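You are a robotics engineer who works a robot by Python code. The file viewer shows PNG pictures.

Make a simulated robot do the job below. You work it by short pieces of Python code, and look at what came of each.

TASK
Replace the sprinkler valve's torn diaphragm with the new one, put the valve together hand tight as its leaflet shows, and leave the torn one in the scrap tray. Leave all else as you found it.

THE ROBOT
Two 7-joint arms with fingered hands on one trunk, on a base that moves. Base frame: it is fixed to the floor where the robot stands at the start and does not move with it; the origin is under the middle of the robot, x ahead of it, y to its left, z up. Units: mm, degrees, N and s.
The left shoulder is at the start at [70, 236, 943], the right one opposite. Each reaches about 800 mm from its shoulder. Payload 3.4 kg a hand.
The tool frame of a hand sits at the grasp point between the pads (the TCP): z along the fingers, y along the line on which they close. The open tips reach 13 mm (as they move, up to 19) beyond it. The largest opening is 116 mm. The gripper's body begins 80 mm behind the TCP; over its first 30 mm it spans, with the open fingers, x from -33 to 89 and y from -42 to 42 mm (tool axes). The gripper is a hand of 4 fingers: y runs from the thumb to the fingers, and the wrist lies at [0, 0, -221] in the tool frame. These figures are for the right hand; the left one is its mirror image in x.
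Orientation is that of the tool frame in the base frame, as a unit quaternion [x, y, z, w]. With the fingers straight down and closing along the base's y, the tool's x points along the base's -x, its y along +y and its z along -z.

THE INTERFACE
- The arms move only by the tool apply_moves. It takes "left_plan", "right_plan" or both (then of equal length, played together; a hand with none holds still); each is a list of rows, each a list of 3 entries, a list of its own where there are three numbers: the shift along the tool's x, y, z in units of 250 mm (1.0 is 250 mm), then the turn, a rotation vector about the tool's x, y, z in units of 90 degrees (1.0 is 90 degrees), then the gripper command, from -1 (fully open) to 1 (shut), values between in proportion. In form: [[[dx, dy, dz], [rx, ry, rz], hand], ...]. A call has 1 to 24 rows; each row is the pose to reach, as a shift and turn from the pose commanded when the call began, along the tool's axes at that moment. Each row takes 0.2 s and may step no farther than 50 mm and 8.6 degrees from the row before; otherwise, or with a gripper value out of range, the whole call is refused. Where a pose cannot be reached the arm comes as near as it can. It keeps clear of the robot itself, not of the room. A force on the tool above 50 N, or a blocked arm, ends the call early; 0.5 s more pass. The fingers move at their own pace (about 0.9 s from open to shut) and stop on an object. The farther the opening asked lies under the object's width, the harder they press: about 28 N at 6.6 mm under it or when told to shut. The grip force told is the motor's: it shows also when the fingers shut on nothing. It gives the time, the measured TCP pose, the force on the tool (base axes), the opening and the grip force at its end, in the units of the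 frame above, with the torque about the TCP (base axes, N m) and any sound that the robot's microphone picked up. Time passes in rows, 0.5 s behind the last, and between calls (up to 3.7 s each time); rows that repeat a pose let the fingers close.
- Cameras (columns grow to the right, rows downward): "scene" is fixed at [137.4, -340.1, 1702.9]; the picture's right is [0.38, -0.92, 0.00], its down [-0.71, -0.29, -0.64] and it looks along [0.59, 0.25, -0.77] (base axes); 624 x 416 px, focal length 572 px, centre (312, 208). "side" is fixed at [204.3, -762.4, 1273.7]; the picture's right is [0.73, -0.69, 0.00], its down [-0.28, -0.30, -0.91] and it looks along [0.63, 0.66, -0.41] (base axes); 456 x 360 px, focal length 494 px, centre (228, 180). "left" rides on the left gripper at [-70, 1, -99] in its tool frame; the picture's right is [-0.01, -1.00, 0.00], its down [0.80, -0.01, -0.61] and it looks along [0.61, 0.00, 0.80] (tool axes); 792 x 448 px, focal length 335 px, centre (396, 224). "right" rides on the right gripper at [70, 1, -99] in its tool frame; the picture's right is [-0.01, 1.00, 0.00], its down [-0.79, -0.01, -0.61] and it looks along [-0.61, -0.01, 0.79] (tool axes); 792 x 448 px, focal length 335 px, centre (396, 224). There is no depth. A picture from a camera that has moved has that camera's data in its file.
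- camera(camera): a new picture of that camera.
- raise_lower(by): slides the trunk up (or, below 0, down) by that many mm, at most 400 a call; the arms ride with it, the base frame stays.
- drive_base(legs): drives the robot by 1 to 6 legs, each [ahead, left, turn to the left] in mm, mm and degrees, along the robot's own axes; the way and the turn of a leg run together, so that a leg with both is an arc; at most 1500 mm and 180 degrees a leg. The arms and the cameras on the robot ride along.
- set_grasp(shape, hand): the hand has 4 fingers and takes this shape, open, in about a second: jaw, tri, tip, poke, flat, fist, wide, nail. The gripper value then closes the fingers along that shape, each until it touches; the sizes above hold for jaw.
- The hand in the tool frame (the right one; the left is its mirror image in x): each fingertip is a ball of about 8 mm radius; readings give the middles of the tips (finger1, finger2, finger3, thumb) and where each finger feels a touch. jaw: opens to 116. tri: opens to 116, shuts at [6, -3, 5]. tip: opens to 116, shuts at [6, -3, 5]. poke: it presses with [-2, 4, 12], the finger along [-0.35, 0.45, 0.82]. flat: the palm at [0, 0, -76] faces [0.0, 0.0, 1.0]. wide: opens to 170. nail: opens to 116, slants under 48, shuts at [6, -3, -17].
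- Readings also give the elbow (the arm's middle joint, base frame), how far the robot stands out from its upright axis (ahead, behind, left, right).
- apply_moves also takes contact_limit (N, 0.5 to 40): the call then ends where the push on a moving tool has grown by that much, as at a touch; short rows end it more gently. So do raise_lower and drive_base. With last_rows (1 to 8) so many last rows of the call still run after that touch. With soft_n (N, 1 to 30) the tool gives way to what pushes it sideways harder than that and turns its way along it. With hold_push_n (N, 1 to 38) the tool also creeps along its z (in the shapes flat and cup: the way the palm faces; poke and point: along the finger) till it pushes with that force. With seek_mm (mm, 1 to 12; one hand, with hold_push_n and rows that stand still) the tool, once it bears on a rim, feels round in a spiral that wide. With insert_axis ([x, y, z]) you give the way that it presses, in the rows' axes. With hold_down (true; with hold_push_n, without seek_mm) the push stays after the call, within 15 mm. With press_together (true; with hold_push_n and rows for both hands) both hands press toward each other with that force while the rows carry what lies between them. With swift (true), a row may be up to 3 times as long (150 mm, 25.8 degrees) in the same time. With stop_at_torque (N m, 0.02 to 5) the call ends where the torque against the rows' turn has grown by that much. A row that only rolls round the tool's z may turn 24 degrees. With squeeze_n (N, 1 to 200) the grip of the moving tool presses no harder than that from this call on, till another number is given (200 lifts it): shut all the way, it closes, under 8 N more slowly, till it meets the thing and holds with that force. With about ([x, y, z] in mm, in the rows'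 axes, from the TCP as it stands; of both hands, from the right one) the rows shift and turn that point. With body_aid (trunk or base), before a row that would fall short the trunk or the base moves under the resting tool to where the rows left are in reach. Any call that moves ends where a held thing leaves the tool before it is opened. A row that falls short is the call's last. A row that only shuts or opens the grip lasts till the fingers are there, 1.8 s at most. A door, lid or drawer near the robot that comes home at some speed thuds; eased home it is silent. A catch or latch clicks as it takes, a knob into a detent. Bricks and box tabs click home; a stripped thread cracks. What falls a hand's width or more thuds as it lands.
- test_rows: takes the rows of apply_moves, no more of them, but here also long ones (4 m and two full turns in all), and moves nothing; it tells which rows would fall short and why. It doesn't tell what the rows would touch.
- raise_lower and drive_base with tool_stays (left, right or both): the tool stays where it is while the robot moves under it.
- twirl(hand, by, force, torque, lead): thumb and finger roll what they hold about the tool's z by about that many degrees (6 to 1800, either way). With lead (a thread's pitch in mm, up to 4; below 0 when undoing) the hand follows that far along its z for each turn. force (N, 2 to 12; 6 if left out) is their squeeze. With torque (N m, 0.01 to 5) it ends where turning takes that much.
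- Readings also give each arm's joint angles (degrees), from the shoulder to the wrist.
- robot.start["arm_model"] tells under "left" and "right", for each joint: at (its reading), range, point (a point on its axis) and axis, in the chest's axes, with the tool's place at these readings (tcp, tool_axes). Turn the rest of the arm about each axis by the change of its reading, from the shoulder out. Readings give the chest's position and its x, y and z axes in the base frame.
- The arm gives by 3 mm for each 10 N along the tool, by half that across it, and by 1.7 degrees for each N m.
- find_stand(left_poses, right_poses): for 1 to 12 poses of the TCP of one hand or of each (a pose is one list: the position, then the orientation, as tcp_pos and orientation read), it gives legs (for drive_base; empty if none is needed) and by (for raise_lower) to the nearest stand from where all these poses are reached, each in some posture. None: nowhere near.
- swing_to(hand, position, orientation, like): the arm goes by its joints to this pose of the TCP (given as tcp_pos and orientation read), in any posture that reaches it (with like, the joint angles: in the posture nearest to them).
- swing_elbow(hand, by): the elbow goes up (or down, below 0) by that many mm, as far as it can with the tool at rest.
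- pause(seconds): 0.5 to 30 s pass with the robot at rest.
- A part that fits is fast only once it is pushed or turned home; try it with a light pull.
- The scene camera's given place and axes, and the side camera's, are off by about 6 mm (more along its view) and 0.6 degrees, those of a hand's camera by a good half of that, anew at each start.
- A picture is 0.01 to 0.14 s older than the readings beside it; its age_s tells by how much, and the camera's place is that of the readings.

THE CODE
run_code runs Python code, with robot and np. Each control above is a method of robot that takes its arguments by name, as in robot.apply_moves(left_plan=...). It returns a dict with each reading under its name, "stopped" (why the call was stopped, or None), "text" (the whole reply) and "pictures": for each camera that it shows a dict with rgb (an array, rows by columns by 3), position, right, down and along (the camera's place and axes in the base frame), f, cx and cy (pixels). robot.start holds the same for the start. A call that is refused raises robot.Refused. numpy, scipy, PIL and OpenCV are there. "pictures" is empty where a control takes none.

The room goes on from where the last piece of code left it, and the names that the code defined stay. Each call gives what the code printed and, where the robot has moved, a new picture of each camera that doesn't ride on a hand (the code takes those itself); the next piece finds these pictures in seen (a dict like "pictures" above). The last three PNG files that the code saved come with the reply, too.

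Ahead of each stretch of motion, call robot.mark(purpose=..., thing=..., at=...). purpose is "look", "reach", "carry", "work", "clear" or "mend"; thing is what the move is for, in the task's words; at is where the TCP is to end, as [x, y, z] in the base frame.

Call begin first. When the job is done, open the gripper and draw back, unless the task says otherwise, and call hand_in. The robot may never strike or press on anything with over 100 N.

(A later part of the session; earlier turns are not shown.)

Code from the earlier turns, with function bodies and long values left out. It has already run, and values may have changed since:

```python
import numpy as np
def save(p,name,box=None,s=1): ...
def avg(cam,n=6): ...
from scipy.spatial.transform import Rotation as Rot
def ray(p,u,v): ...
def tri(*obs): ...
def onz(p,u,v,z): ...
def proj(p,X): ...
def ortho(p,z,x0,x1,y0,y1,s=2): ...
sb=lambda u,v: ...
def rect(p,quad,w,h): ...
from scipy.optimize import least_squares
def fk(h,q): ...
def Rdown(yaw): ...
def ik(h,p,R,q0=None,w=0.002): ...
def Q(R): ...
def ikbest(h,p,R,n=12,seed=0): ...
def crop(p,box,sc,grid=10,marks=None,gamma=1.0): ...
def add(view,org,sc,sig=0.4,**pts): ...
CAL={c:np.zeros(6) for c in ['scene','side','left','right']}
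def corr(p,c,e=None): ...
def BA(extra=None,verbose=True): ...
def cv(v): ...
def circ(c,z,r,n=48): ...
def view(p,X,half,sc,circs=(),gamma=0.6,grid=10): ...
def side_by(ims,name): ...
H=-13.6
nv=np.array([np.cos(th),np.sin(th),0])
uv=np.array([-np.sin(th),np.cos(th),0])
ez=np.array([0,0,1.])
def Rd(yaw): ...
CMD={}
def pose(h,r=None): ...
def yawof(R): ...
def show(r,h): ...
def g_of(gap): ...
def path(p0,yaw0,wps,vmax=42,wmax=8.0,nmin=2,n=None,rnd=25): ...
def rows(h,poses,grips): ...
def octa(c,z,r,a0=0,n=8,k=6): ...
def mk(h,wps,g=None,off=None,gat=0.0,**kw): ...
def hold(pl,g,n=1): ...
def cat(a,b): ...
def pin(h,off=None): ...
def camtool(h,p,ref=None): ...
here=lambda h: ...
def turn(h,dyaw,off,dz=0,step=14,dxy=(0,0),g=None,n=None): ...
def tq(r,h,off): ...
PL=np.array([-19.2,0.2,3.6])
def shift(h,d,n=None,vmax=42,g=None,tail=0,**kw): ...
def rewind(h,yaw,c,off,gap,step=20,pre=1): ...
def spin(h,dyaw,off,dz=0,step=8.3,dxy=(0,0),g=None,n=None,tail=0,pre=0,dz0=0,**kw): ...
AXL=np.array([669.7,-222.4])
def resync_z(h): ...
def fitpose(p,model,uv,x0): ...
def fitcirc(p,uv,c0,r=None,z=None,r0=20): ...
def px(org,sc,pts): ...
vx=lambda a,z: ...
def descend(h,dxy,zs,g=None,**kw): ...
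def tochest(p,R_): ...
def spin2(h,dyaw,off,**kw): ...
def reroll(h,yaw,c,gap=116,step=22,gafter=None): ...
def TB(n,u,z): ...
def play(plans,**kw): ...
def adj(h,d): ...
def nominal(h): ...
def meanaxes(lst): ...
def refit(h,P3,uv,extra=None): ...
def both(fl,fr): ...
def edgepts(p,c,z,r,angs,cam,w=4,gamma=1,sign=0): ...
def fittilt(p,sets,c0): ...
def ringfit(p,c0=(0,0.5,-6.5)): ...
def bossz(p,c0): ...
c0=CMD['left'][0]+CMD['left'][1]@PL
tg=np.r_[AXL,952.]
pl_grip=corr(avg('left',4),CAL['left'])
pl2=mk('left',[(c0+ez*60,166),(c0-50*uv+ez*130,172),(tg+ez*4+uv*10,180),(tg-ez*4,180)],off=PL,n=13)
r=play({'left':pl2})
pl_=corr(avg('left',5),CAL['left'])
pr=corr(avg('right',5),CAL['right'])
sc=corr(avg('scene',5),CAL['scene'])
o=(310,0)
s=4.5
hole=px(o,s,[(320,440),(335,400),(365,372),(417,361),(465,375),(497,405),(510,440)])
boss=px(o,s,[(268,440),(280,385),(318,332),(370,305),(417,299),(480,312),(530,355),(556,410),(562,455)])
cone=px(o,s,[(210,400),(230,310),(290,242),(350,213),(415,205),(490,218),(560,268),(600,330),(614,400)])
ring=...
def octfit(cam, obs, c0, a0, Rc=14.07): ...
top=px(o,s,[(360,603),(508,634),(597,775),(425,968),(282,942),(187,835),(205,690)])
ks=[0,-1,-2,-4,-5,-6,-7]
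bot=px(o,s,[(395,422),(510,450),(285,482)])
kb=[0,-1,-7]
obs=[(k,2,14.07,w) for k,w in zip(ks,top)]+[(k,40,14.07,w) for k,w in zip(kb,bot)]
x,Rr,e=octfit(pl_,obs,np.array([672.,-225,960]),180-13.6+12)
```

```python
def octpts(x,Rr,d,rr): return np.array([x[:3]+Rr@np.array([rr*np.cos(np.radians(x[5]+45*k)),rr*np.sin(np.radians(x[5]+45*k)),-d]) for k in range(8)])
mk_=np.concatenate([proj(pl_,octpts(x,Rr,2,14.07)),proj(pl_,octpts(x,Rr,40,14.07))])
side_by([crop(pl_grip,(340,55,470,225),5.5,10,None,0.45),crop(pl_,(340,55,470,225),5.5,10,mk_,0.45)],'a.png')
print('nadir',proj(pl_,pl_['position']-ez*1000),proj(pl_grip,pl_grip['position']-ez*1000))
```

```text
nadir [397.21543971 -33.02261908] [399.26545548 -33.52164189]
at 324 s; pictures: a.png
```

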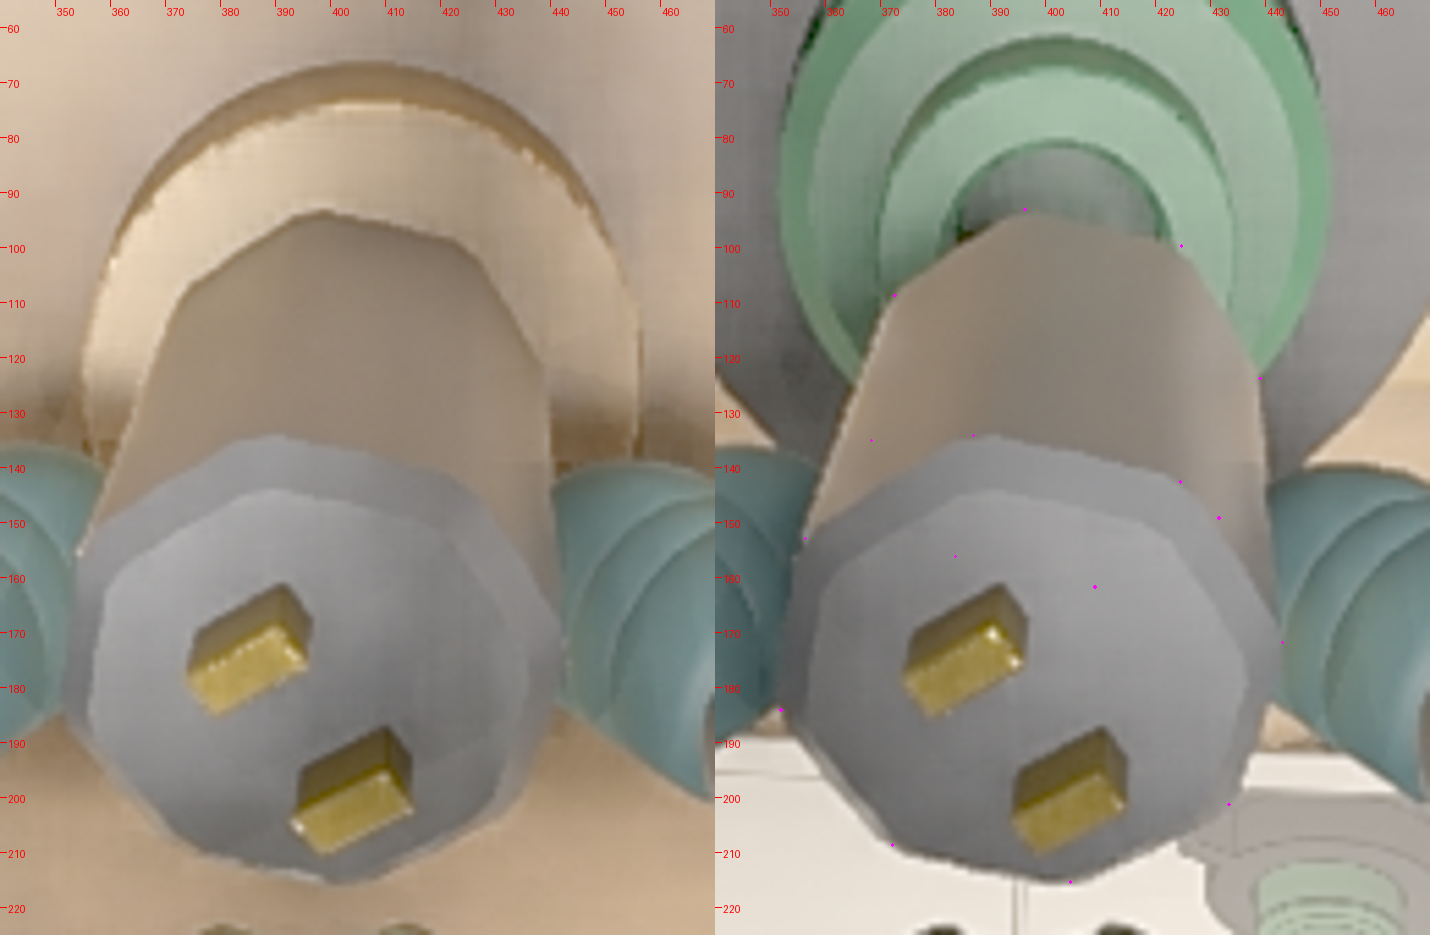

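```python
pm,Rm=pose('left')
ax_w=ez-0.063*uv+0.002*nv;ax_w/=np.linalg.norm(ax_w)
a_t=Rm.T@ax_w
top_w=np.array([672.6,-226.1,961.6]);stub_w=top_w-49*ax_w
STUB=Rm.T@(stub_w-pm);print('a_t',a_t.round(3),'STUB',STUB.round(1),stub_w.round(1))
v=np.cross(a_t,[0,0,-1]);CT=Rot.from_rotvec(v/np.linalg.norm(v)*np.arcsin(np.linalg.norm(v))).as_matrix();print((CT@a_t).round(4))
Rd0=lambda yaw:Rdown(H+yaw)
HOLE=np.array([669.8,-223.0])
pc,Rc_=CMD['left'];s_now=pc+Rc_@STUB
s_tg=s_now+np.r_[HOLE-stub_w[:2],904.-stub_w[2]];print(s_now.round(1),s_tg.round(1))
ps=[]
for k in (0.4,0.8,1.0):
    R_=Rd0(180)@Rot.from_rotvec(Rot.from_matrix(CT).as_rotvec()*k).as_matrix();s_=s_now+(s_tg-s_now)*k
    ps.append((s_-R_@STUB,R_))
r=play({'left':(ps,[1]*3,[180]*3)});show(r,'left')
def Rd(yaw): return Rdown(H+yaw)@CT
print('stub by reading',pin('left',STUB))
pl_=corr(avg('left',5),CAL['left'])
pr=corr(avg('right',5),CAL['right'])
crop(pl_,(310,20,490,225),4.5,10,None,0.55).save('a.png')
view(pr,np.r_[AXL,905],(40,40),10,gamma=0.6).save('b.png')
```

```text
a_t [ 0.002  0.063 -0.998] STUB [-19.3  -2.5  39.2] [ 673.2 -223.1  912.7]
[ 0. -0. -1.]
[ 670.2 -219.8  912.4] [ 666.8 -219.7  903.7]
  read-cmd left [ 1.3 -2.5  0.7]
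left t 325.1 stop: None 
  p [ 686.8 -226.7  943.7] yaw 179.9 z [-0.007 -0.06  -0.998] F [0.6, 0.2, -0.8] T [-0.03, 0.02, -0.02] gap 17.1 grip 27.5 
  tips [[-19.3, 17.9, 3.2], [18.1, 4.3, 3.5], [19.6, -5.3, 4.1], [-18.1, -18.9, 3.6]] 
  q [109.7, -3.7, -113.0, 71.3, -61.8, 71.6, 157.2] trunk 1150.0
  | left_touch: [[-18.9, 13.7, 4.3], -, -, [-18.2, -14.1, 4.5]]
  | left joints allow a turn about the tool's z of: [330.0, -20.0]
stub by reading [ 668.4 -222.1  904.3]
at 325 s; pictures: scene, side, a.png, b.png
```

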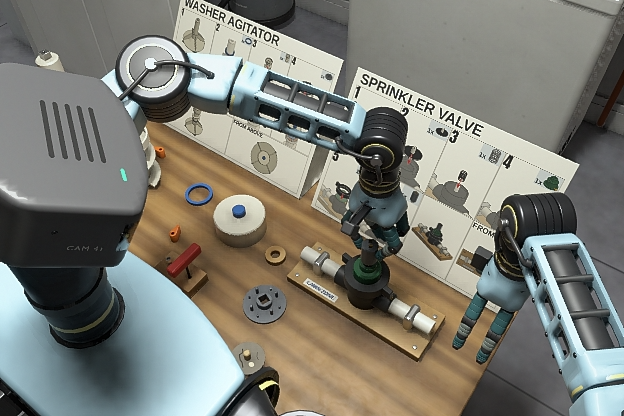

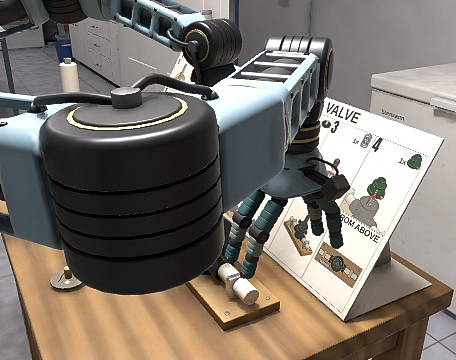

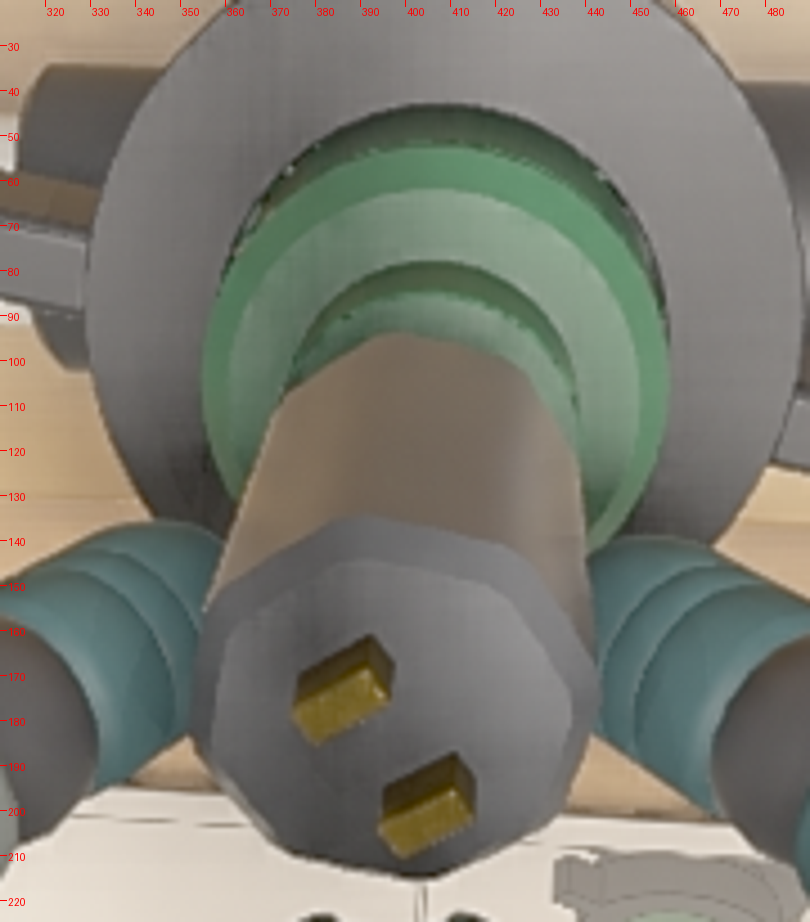

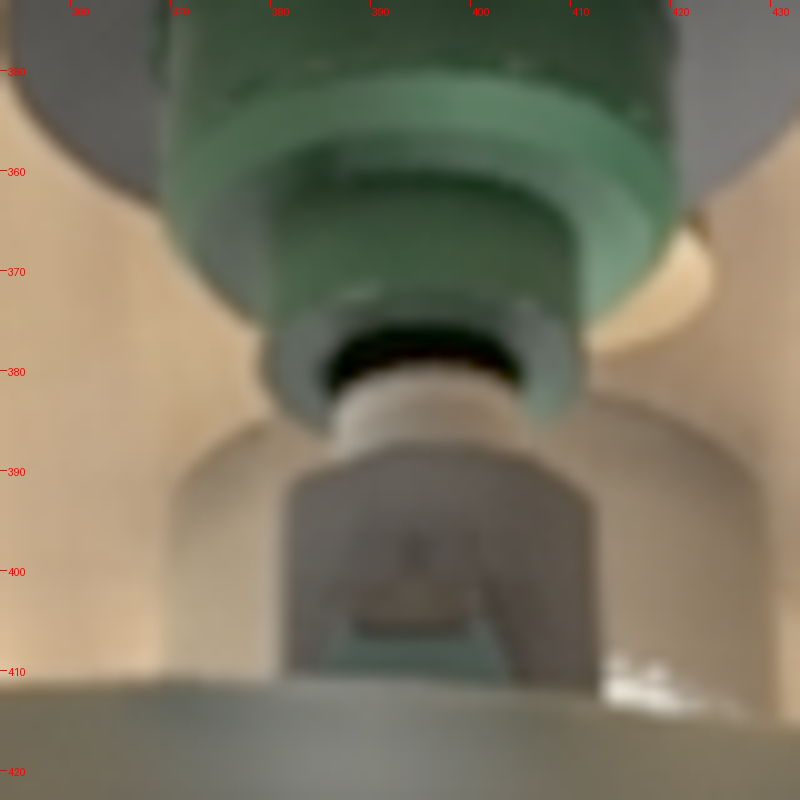

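```python
o=(310,20);s=4.5
cone=px(o,s,[(228,390),(245,305),(300,232),(365,198),(435,188),(510,200),(580,250),(625,315),(640,390)])
big=px(o,s,[(202,380),(215,300),(235,500),(670,380),(655,290),(650,470),(600,545)])
ring=px(o,s,[(84,290),(100,180),(160,70),(235,3),(660,3),(740,80),(790,190),(803,300),(780,430),(720,535),(110,440),(160,520)])
print('cone',fitcirc(pl_,cone,np.r_[AXL,890],z=890,r0=18))
print('ring',fitcirc(pl_,ring,np.r_[AXL,870],z=870.5,r0=35))
bot=px(o,s,[(398,332),(515,360),(287,390)])
for nm,w in zip('abc',bot): print(nm,onz(pl_,*w,913.3).round(1))
print('stub',pin('left',STUB))
```

```text
cone (array([ 669.5 , -222.81,  890.  ]), np.float64(20.49), np.float64(0.16))
ring (array([ 669.74, -222.84,  870.5 ]), np.float64(39.08), np.float64(0.44))
a [ 655.  -221.6  913.3]
b [ 659.1 -212.7  913.3]
c [ 657.7 -231.7  913.3]
stub [ 668.4 -222.1  904.3]
at 325 s; pictures: none, as the robot has not moved
```

```python
r=descend('left',(1.0,-0.6),[1.5,3,4.5,6,7.5,9,10.5,12],contact_limit=3)
print('stub',pin('left',STUB))
pl_=corr(avg('left',4),CAL['left'])
pr=corr(avg('right',4),CAL['right'])
crop(pl_,(310,20,490,225),4,10,None,0.55).save('a.png')
view(pr,np.r_[AXL,905],(40,40),10,gamma=0.6).save('b.png')
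```

```text
cmd now [ 686.5 -224.8  934.9  180. ]
left t 327.2 stop: stopped in row 8 (left hand): the force on the tool changed by as much as was asked; the commanded pose now lies on the row's line, as far along as the tool got 
  p [ 688.5 -226.6  934.9] yaw 179.9 z [-0.011 -0.057 -0.998] F [-1.1, 0.9, -0.2] T [0.03, 0.0, 0.02] gap 17.1 grip 27.6 
  tips [[-19.3, 17.9, 3.2], [18.1, 4.3, 3.5], [19.6, -5.3, 4.1], [-18.1, -18.9, 3.6]] 
  q [108.8, -4.1, -113.5, 70.6, -62.1, 71.1, 156.8] trunk 1149.7
  | left_touch: [[-19.3, 12.4, 4.2], -, -, [-18.9, -13.8, 3.7]]
  | left joints allow a turn about the tool's z of: [330.0, -20.0]
  | stopped in row 8 (left hand): the force on the tool changed by as much as was asked; the commanded pose now lies on the row's line, as far along as the tool got
stub [ 669.9 -221.9  895.6]
at 327 s; pictures: scene, side, a.png, b.png
```

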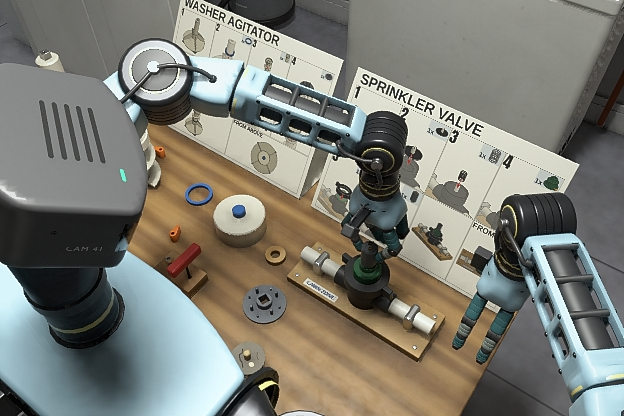

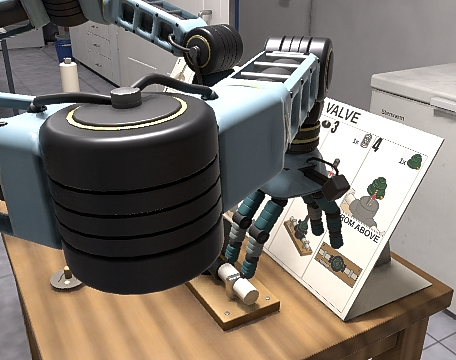

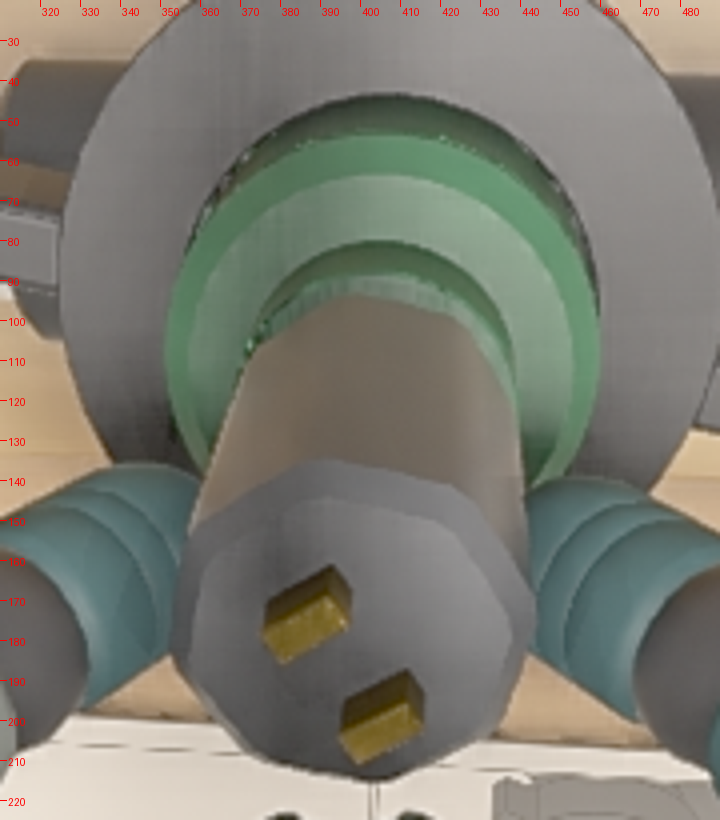

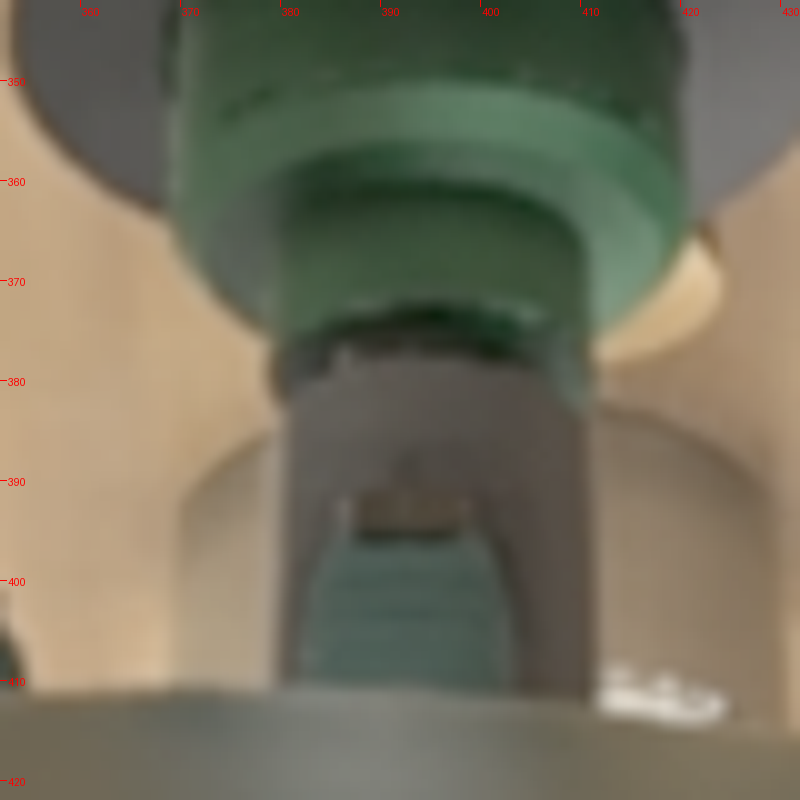

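```python
robot.mark(purpose="work",thing="screw the solenoid in",at=list(map(float,np.r_[AXL,894.]-Rd(-140)@STUB)))
r=spin('left',-160,STUB,dz=-0.67,dz0=-1.3,g=1,stop_at_torque=0.2)
pl_=corr(avg('left',3),CAL['left'])
pr=corr(avg('right',3),CAL['right'])
crop(pl_,(310,20,490,225),4,10,None,0.55).save('a.png')
view(pr,np.r_[AXL,905],(40,40),10,gamma=0.6).save('b.png')
```

```text
read-cmd left [ 1.1 -0.1  0.7]
left t 332.8 stop: None 
  p [ 649.8 -222.6  933.6] yaw 20.0 z [-0.012  0.065 -0.998] F [-3.5, 2.5, 2.8] T [-0.03, -0.05, 0.07] gap 17.0 grip 28.3 
  tips [[-19.3, 17.9, 3.2], [18.1, 4.3, 3.5], [19.6, -5.3, 4.1], [-18.1, -18.9, 3.6]] 
  q [100.3, -5.8, -101.3, 71.7, -75.7, 85.3, 5.6] trunk 1150.3
  | left_touch: [[-19.7, 12.2, 3.9], -, -, [-18.6, -14.3, 4.2]]
  | left joints allow a turn about the tool's z of: [170.0, -170.0]
  YAW 20.0 axis T [-0.135 -0.135  0.015] point [ 668.8 -220.3  894.2]
at 333 s; pictures: scene, side, a.png, b.png
```

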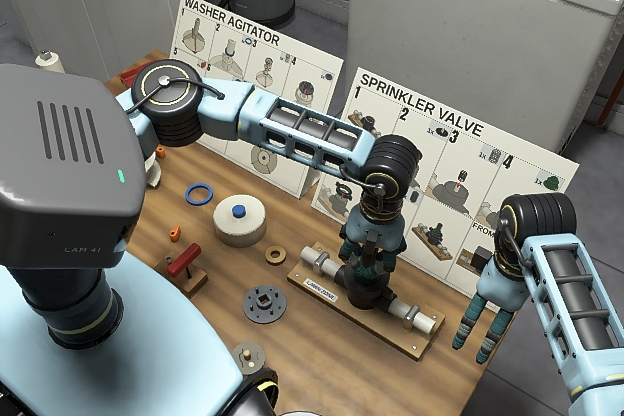

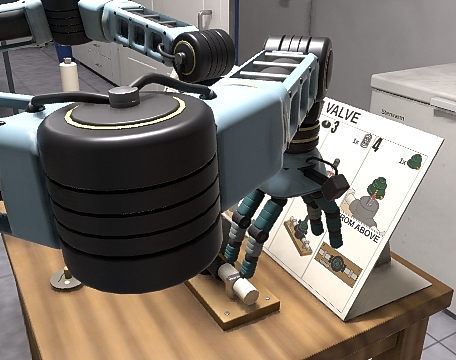

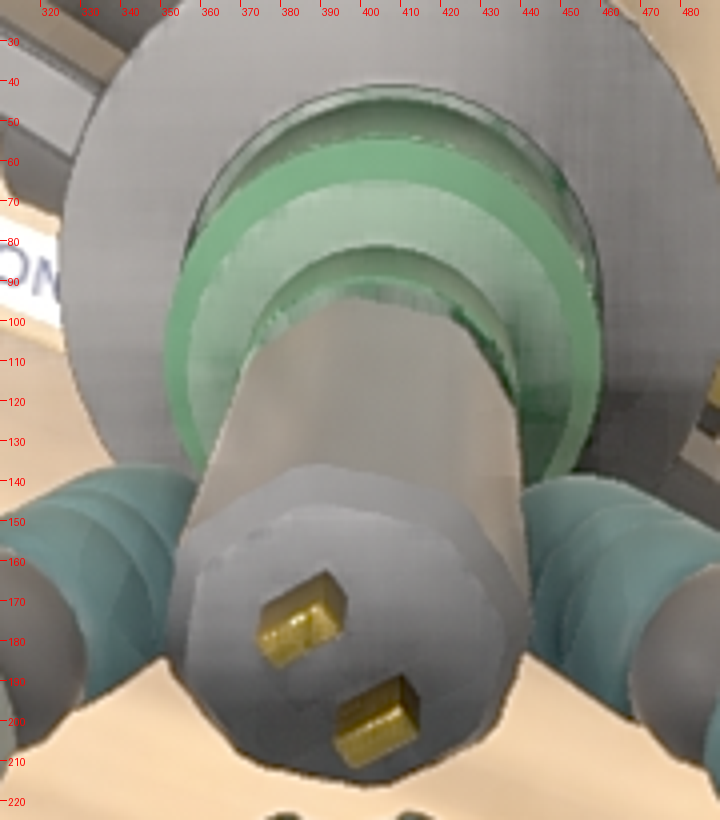

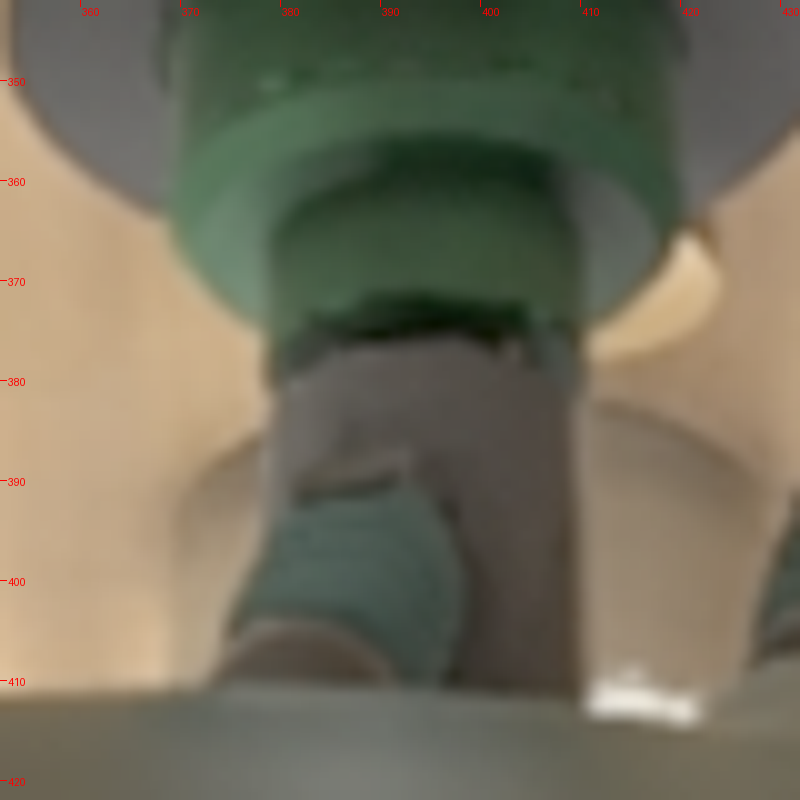

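```python
r=spin('left',-160,STUB,dz=-0.6,dxy=(-0.5,0.3),g=1,stop_at_torque=0.2)
pl_=corr(avg('left',3),CAL['left'])
pr=corr(avg('right',3),CAL['right'])
crop(pl_,(310,20,490,225),4,10,None,0.55).save('a.png')
view(pr,np.r_[AXL,905],(40,40),10,gamma=0.6).save('b.png')
```

```text
read-cmd left [ 1.1 -2.2  1.6]
left t 337.6 stop: None 
  p [ 685.6 -213.7  933.9] yaw -139.8 z [ 0.028 -0.057 -0.998] F [3.2, 1.7, 3.9] T [0.07, 0.13, 0.03] gap 17.0 grip 27.9 
  tips [[-18.9, 16.7, 4.7], [18.1, 4.3, 3.5], [19.6, -5.3, 4.1], [-18.7, -20.0, 4.1]] 
  q [95.5, 2.7, -95.8, 76.8, -85.0, 82.5, -155.9] trunk 1150.6
  | left_touch: [[-19.0, 12.9, 2.7], -, -, [-18.3, -14.9, 3.4]]
  | left joints allow a turn about the tool's z of: [10.0, -330.0]
  YAW -140.0 axis T [0.037 0.188 0.032] point [ 668.3 -222.4  894.6]
at 338 s; pictures: scene, side, a.png, b.png
```

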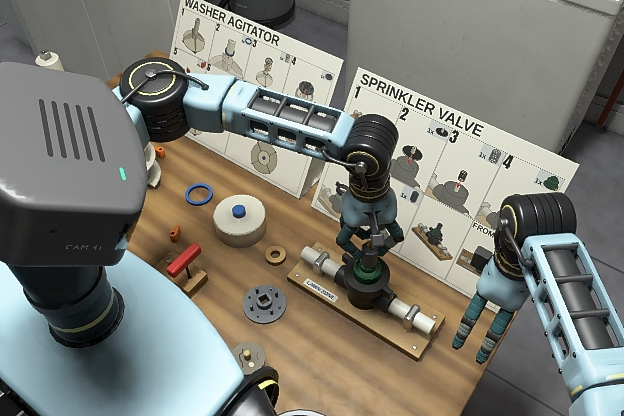

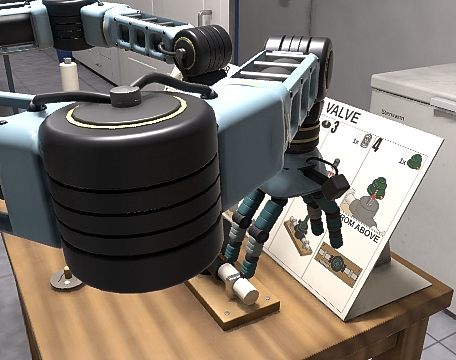

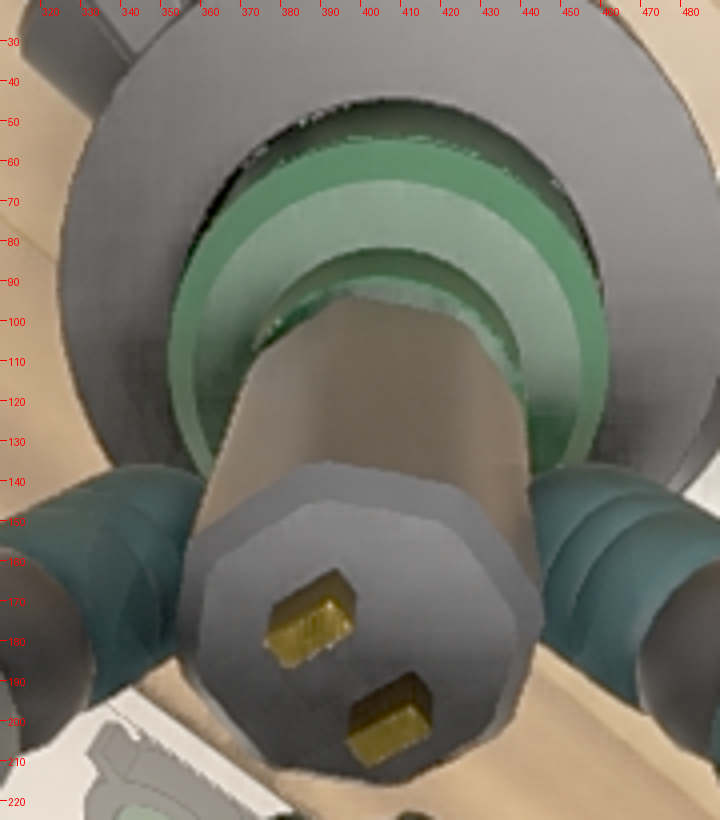

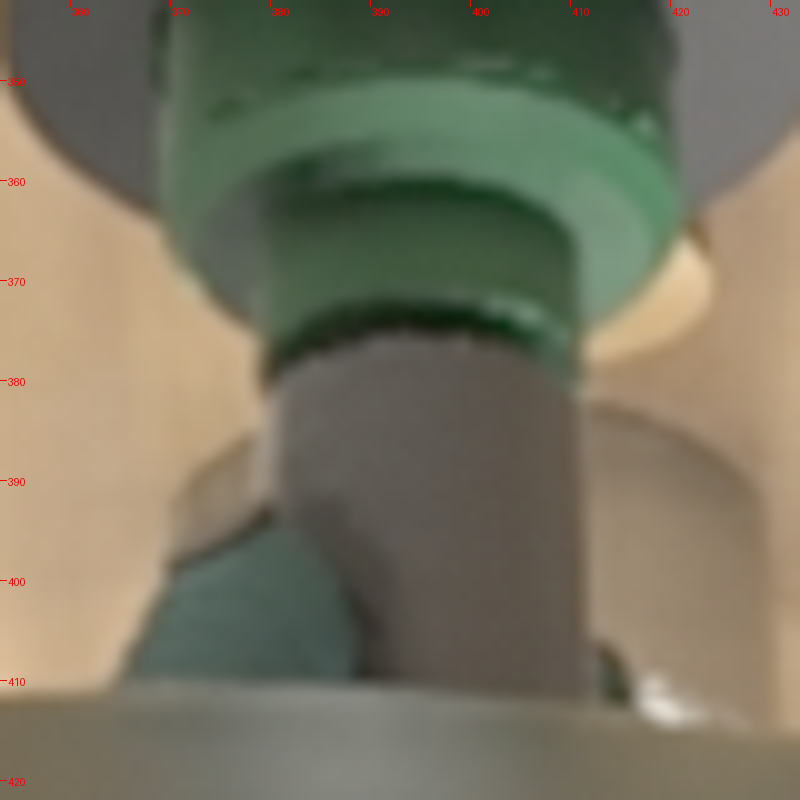

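```python
r=shift('left',[0,0,4.0],n=2,tail=2);print(pin('left',STUB))
pr=corr(avg('right',3),CAL['right'])
view(pr,np.r_[AXL,905],(40,40),10,gamma=0.6).save('b.png')
```

```text
read-cmd left [ 3.  -1.5 -3.2]
left t 338.4 stop: None 
  p [ 687.5 -213.   933.1] yaw -139.8 z [ 0.028 -0.051 -0.998] F [2.5, 0.3, -4.2] T [0.14, -0.07, 0.04] gap 16.5 grip 28.1 
  tips [[-18.9, 16.7, 4.7], [18.1, 4.3, 3.5], [19.6, -5.3, 4.1], [-18.7, -20.0, 4.1]] 
  q [95.7, 2.7, -95.8, 76.9, -84.9, 82.8, -155.8] trunk 1150.2
  | left_mean force: [2.63, -0.09, -4.37]
  | left_touch: [[-18.8, 11.2, 3.7], -, -, [-19.3, -15.3, 3.5]]
  | left joints allow a turn about the tool's z of: [10.0, -330.0]
[ 670.3 -221.4  893.8]
at 338 s; pictures: scene, side, b.png
```

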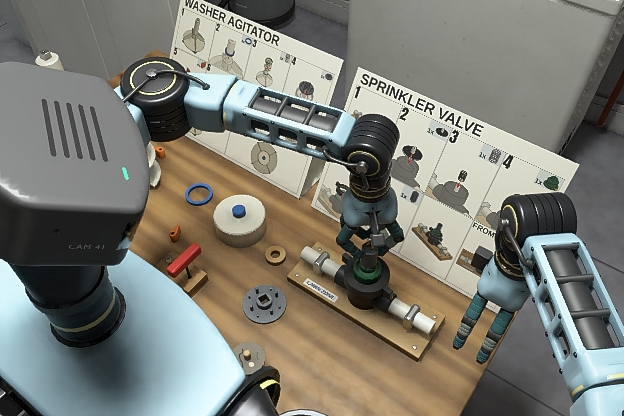

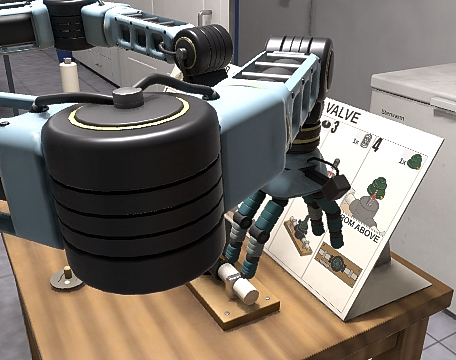

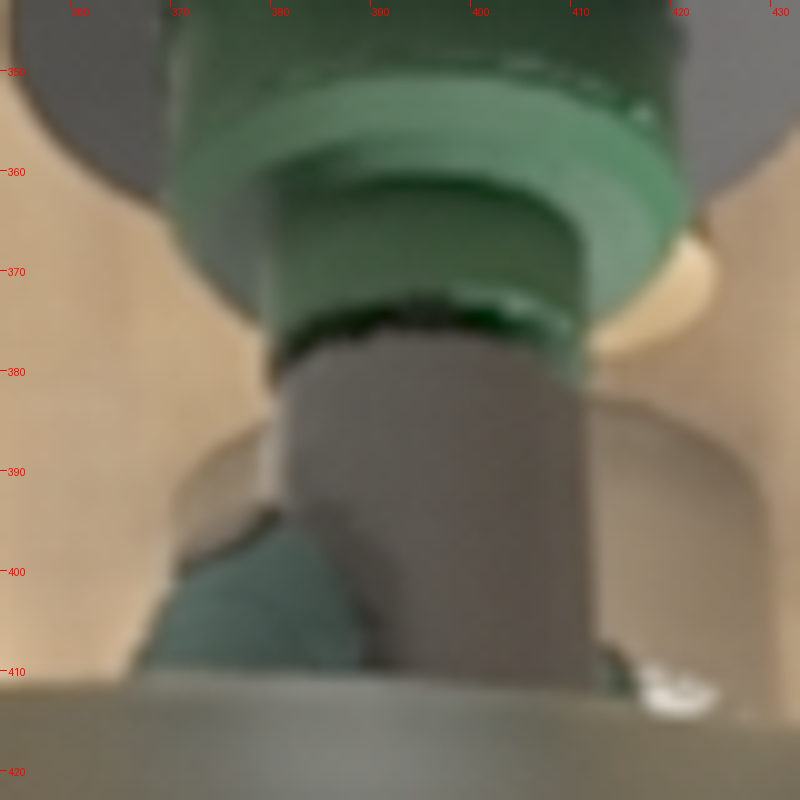

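```python
Rd=Rd0
AXC=np.array([667.8,-220.5])
r=rewind('left',163,np.r_[AXC,930.5],PL,50)
pl_=corr(avg('left',3),CAL['left']);crop(pl_,(310,20,490,225),4,10,None,0.55).save('a.png')
print(pin('left',PL))
```

```text
read-cmd left [ 1.7 -3.4 -0.5]
left t 344.4 stop: None 
  p [ 686.1 -233.5  933.6] yaw 163.3 z [-0.002  0.001 -1.   ] F [0.0, 0.1, 0.0] T [0.03, -0.04, 0.0] gap 50.7 grip 0.0 
  tips [[-18.7, 33.1, 4.3], [18.0, 32.9, 5.4], [18.8, -33.4, 4.7], [-17.8, -33.9, 3.8]] 
  q [105.7, -7.5, -110.8, 65.5, -65.9, 76.7, 140.9] trunk 1152.1
  | left joints allow a turn about the tool's z of: [310.0, -30.0]
[ 669.4 -224.   930. ]
at 344 s; pictures: scene, side, a.png
```

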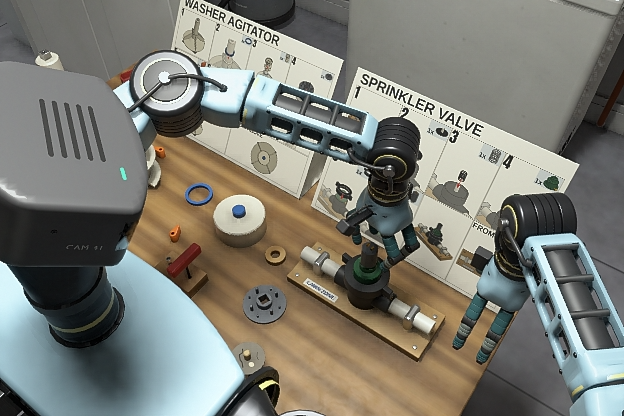

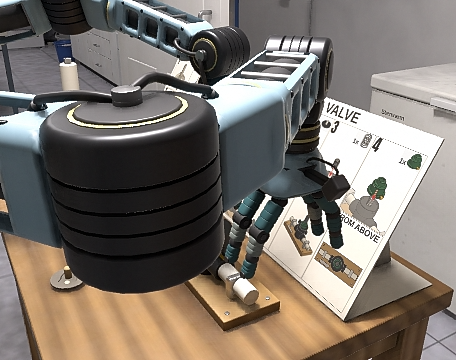

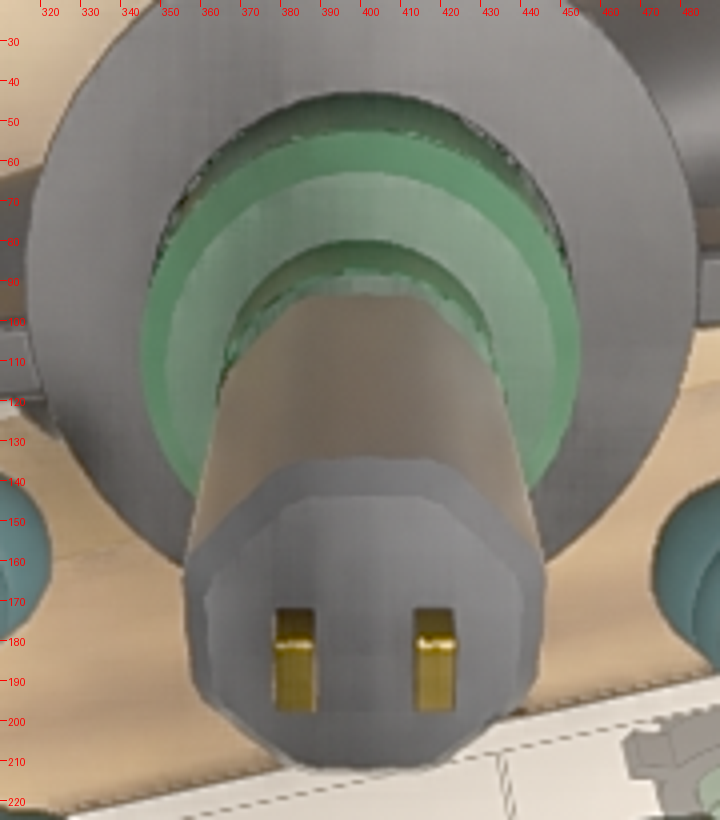

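```python
d=-Rd(163)[:2,1]*0.8;print(d)
r=spin('left',-153,PL,dz=-0.65,dxy=d*0.6,g=1,pre=2,stop_at_torque=0.2)
if not r['stopped']:
    r=spin('left',-153,PL,dz=-0.65,g=1,stop_at_torque=0.2)
pl_=corr(avg('left',3),CAL['left'])
pr=corr(avg('right',3),CAL['right'])
crop(pl_,(310,20,490,225),4,10,None,0.55).save('a.png')
view(pr,np.r_[AXL,905],(40,40),10,gamma=0.6).save('b.png')
```

```text
[0.40723313 0.68859362]
  read-cmd left [-1.8 -0.7 -0.2]
left t 350.5 stop: None 
  p [ 647.1 -219.8  933.2] yaw 10.2 z [-0.004  0.    -1.   ] F [-6.8, 0.6, 0.0] T [0.07, 0.06, 0.0] gap 15.5 grip 28.6 
  tips [[-18.9, 18.0, 4.2], [19.3, 4.4, 5.0], [19.0, -4.8, 4.3], [-18.4, -18.7, 3.4]] 
  q [99.5, -1.4, -100.2, 78.1, -78.3, 81.8, -1.8] trunk 1152.1
  | left_touch: [[-19.5, 13.8, 4.2], -, -, [-19.7, -13.1, 2.8]]
  | left joints allow a turn about the tool's z of: [170.0, -180.0]
  YAW 10.0 axis T [ 0.068  0.035 -0.005] point [ 666.3 -220.8  929.5]
  read-cmd left [ 3.5 -1.  -1.6]
left t 355.3 stop: None 
  p [ 689.1 -213.3  931.2] yaw -143.1 z [-0.001  0.004 -1.   ] F [4.1, 3.3, 0.5] T [0.0, -0.07, 0.02] gap 15.4 grip 28.4 
  tips [[-18.9, 18.0, 4.2], [19.3, 4.4, 5.0], [19.0, -4.8, 4.3], [-18.4, -18.7, 3.4]] 
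  q [94.6, -0.5, -95.6, 71.3, -84.0, 86.3, -161.5] trunk 1152.5
  | left_touch: [[-18.8, 12.5, 3.8], -, -, [-18.7, -13.6, 3.9]]
  | left joints allow a turn about the tool's z of: [10.0, -340.0]
  YAW -143.0 axis T [-0.008 -0.064  0.046] point [ 671.5 -221.1  927.6]
at 355 s; pictures: scene, side, a.png, b.png
```

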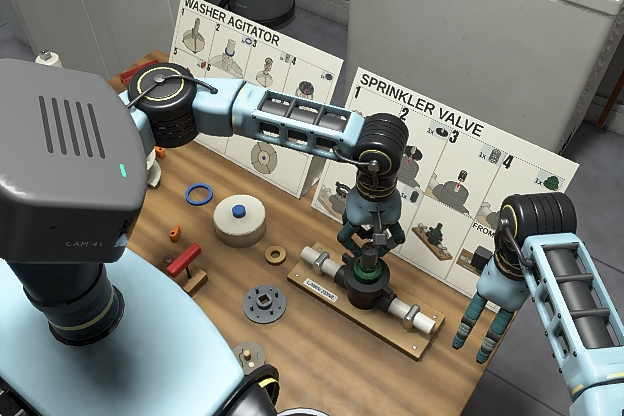

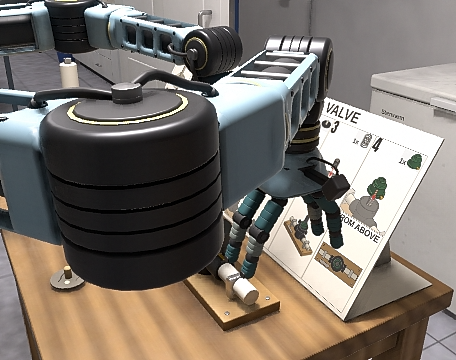

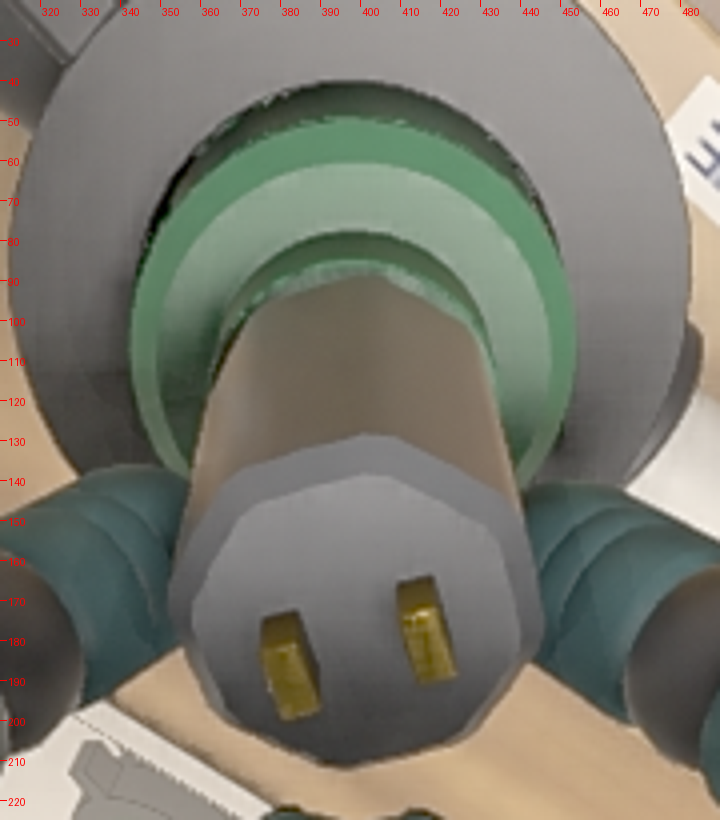

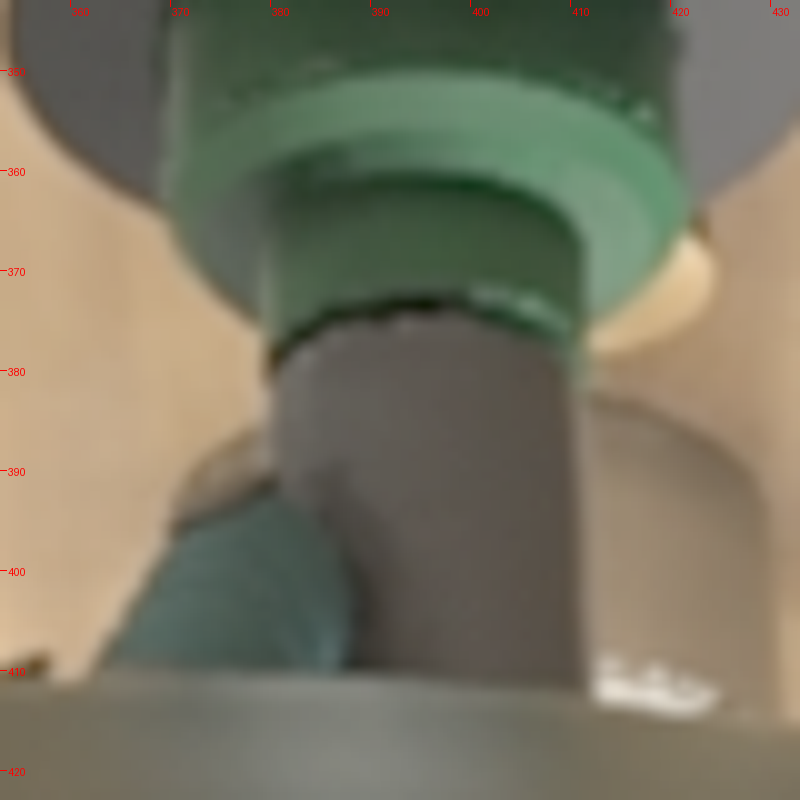

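```python
PL2=np.array([-18.5,0.2,3.6]);AXC=np.array([668.0,-220.2])
r=rewind('left',182,np.r_[AXC,929.0],PL2,50)
pl_=corr(avg('left',3),CAL['left']);im0=crop(pl_,(310,20,490,225),3.5,10,None,0.55)
r=spin('left',-163,PL2,dz=-0.65,g=1,pre=2,stop_at_torque=0.2)
if not r['stopped']:
    r=spin('left',-163,PL2,dz=-0.65,g=1,stop_at_torque=0.2)
pl_=corr(avg('left',3),CAL['left'])
pr=corr(avg('right',3),CAL['right'])
side_by([im0,crop(pl_,(310,20,490,225),3.5,10,None,0.55)],'a.png')
view(pr,np.r_[AXL,905],(40,40),10,gamma=0.6).save('b.png')
```

```text
read-cmd left [ 1.5 -2.2 -0.3]
left t 361.4 stop: None 
  p [ 687.7 -225.9  932.3] yaw -177.6 z [-0.004  0.002 -1.   ] F [0.1, 0.0, 0.1] T [0.0, 0.01, 0.0] gap 50.1 grip 0.0 
  tips [[-19.0, 33.1, 4.3], [19.7, 32.8, 5.1], [18.7, -32.9, 4.5], [-19.8, -32.5, 4.6]] 
  q [105.7, -5.9, -110.8, 67.4, -66.4, 76.3, 160.1] trunk 1152.1
  | left joints allow a turn about the tool's z of: [330.0, -10.0]
  read-cmd left [-0.1 -2.  -2.2]
left t 367.9 stop: None 
  p [ 649.5 -224.1  929.8] yaw 18.9 z [-0.006  0.004 -1.   ] F [-3.9, -0.1, -0.5] T [0.04, 0.04, 0.0] gap 14.6 grip 27.8 
  tips [[-18.7, 17.8, 3.6], [19.5, 5.7, 4.0], [19.1, -3.7, 4.8], [-19.0, -17.2, 4.1]] 
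  q [98.8, -2.2, -99.8, 76.5, -78.8, 82.3, 6.3] trunk 1152.0
  | left_touch: [[-19.3, 13.7, 4.0], -, -, [-17.9, -12.9, 4.2]]
  | left joints allow a turn about the tool's z of: [170.0, -170.0]
  YAW 19.0 axis T [ 0.041  0.016 -0.006] point [ 667.9 -222.2  926.1]
  read-cmd left [ 1.3 -1.5 -1.1]
left t 372.8 stop: None 
  p [ 686.3 -214.5  930.2] yaw -143.8 z [ 0.002  0.002 -1.   ] F [-1.3, 2.9, 0.2] T [0.06, -0.02, -0.06] gap 14.4 grip 28.2 
  tips [[-19.3, 17.7, 3.9], [19.5, 5.7, 4.0], [19.1, -3.7, 4.8], [-19.0, -17.2, 4.1]] 
  q [93.6, -0.5, -94.5, 71.3, -85.3, 86.9, -162.0] trunk 1152.3
  | left_touch: [[-19.0, 13.3, 5.1], -, -, [-18.3, -13.6, 3.9]]
  | left joints allow a turn about the tool's z of: [10.0, -340.0]
  YAW -144.0 axis T [ 0.051 -0.028 -0.001] point [ 669.3 -221.8  926.6]
at 373 s; pictures: scene, side, a.png, b.png
```

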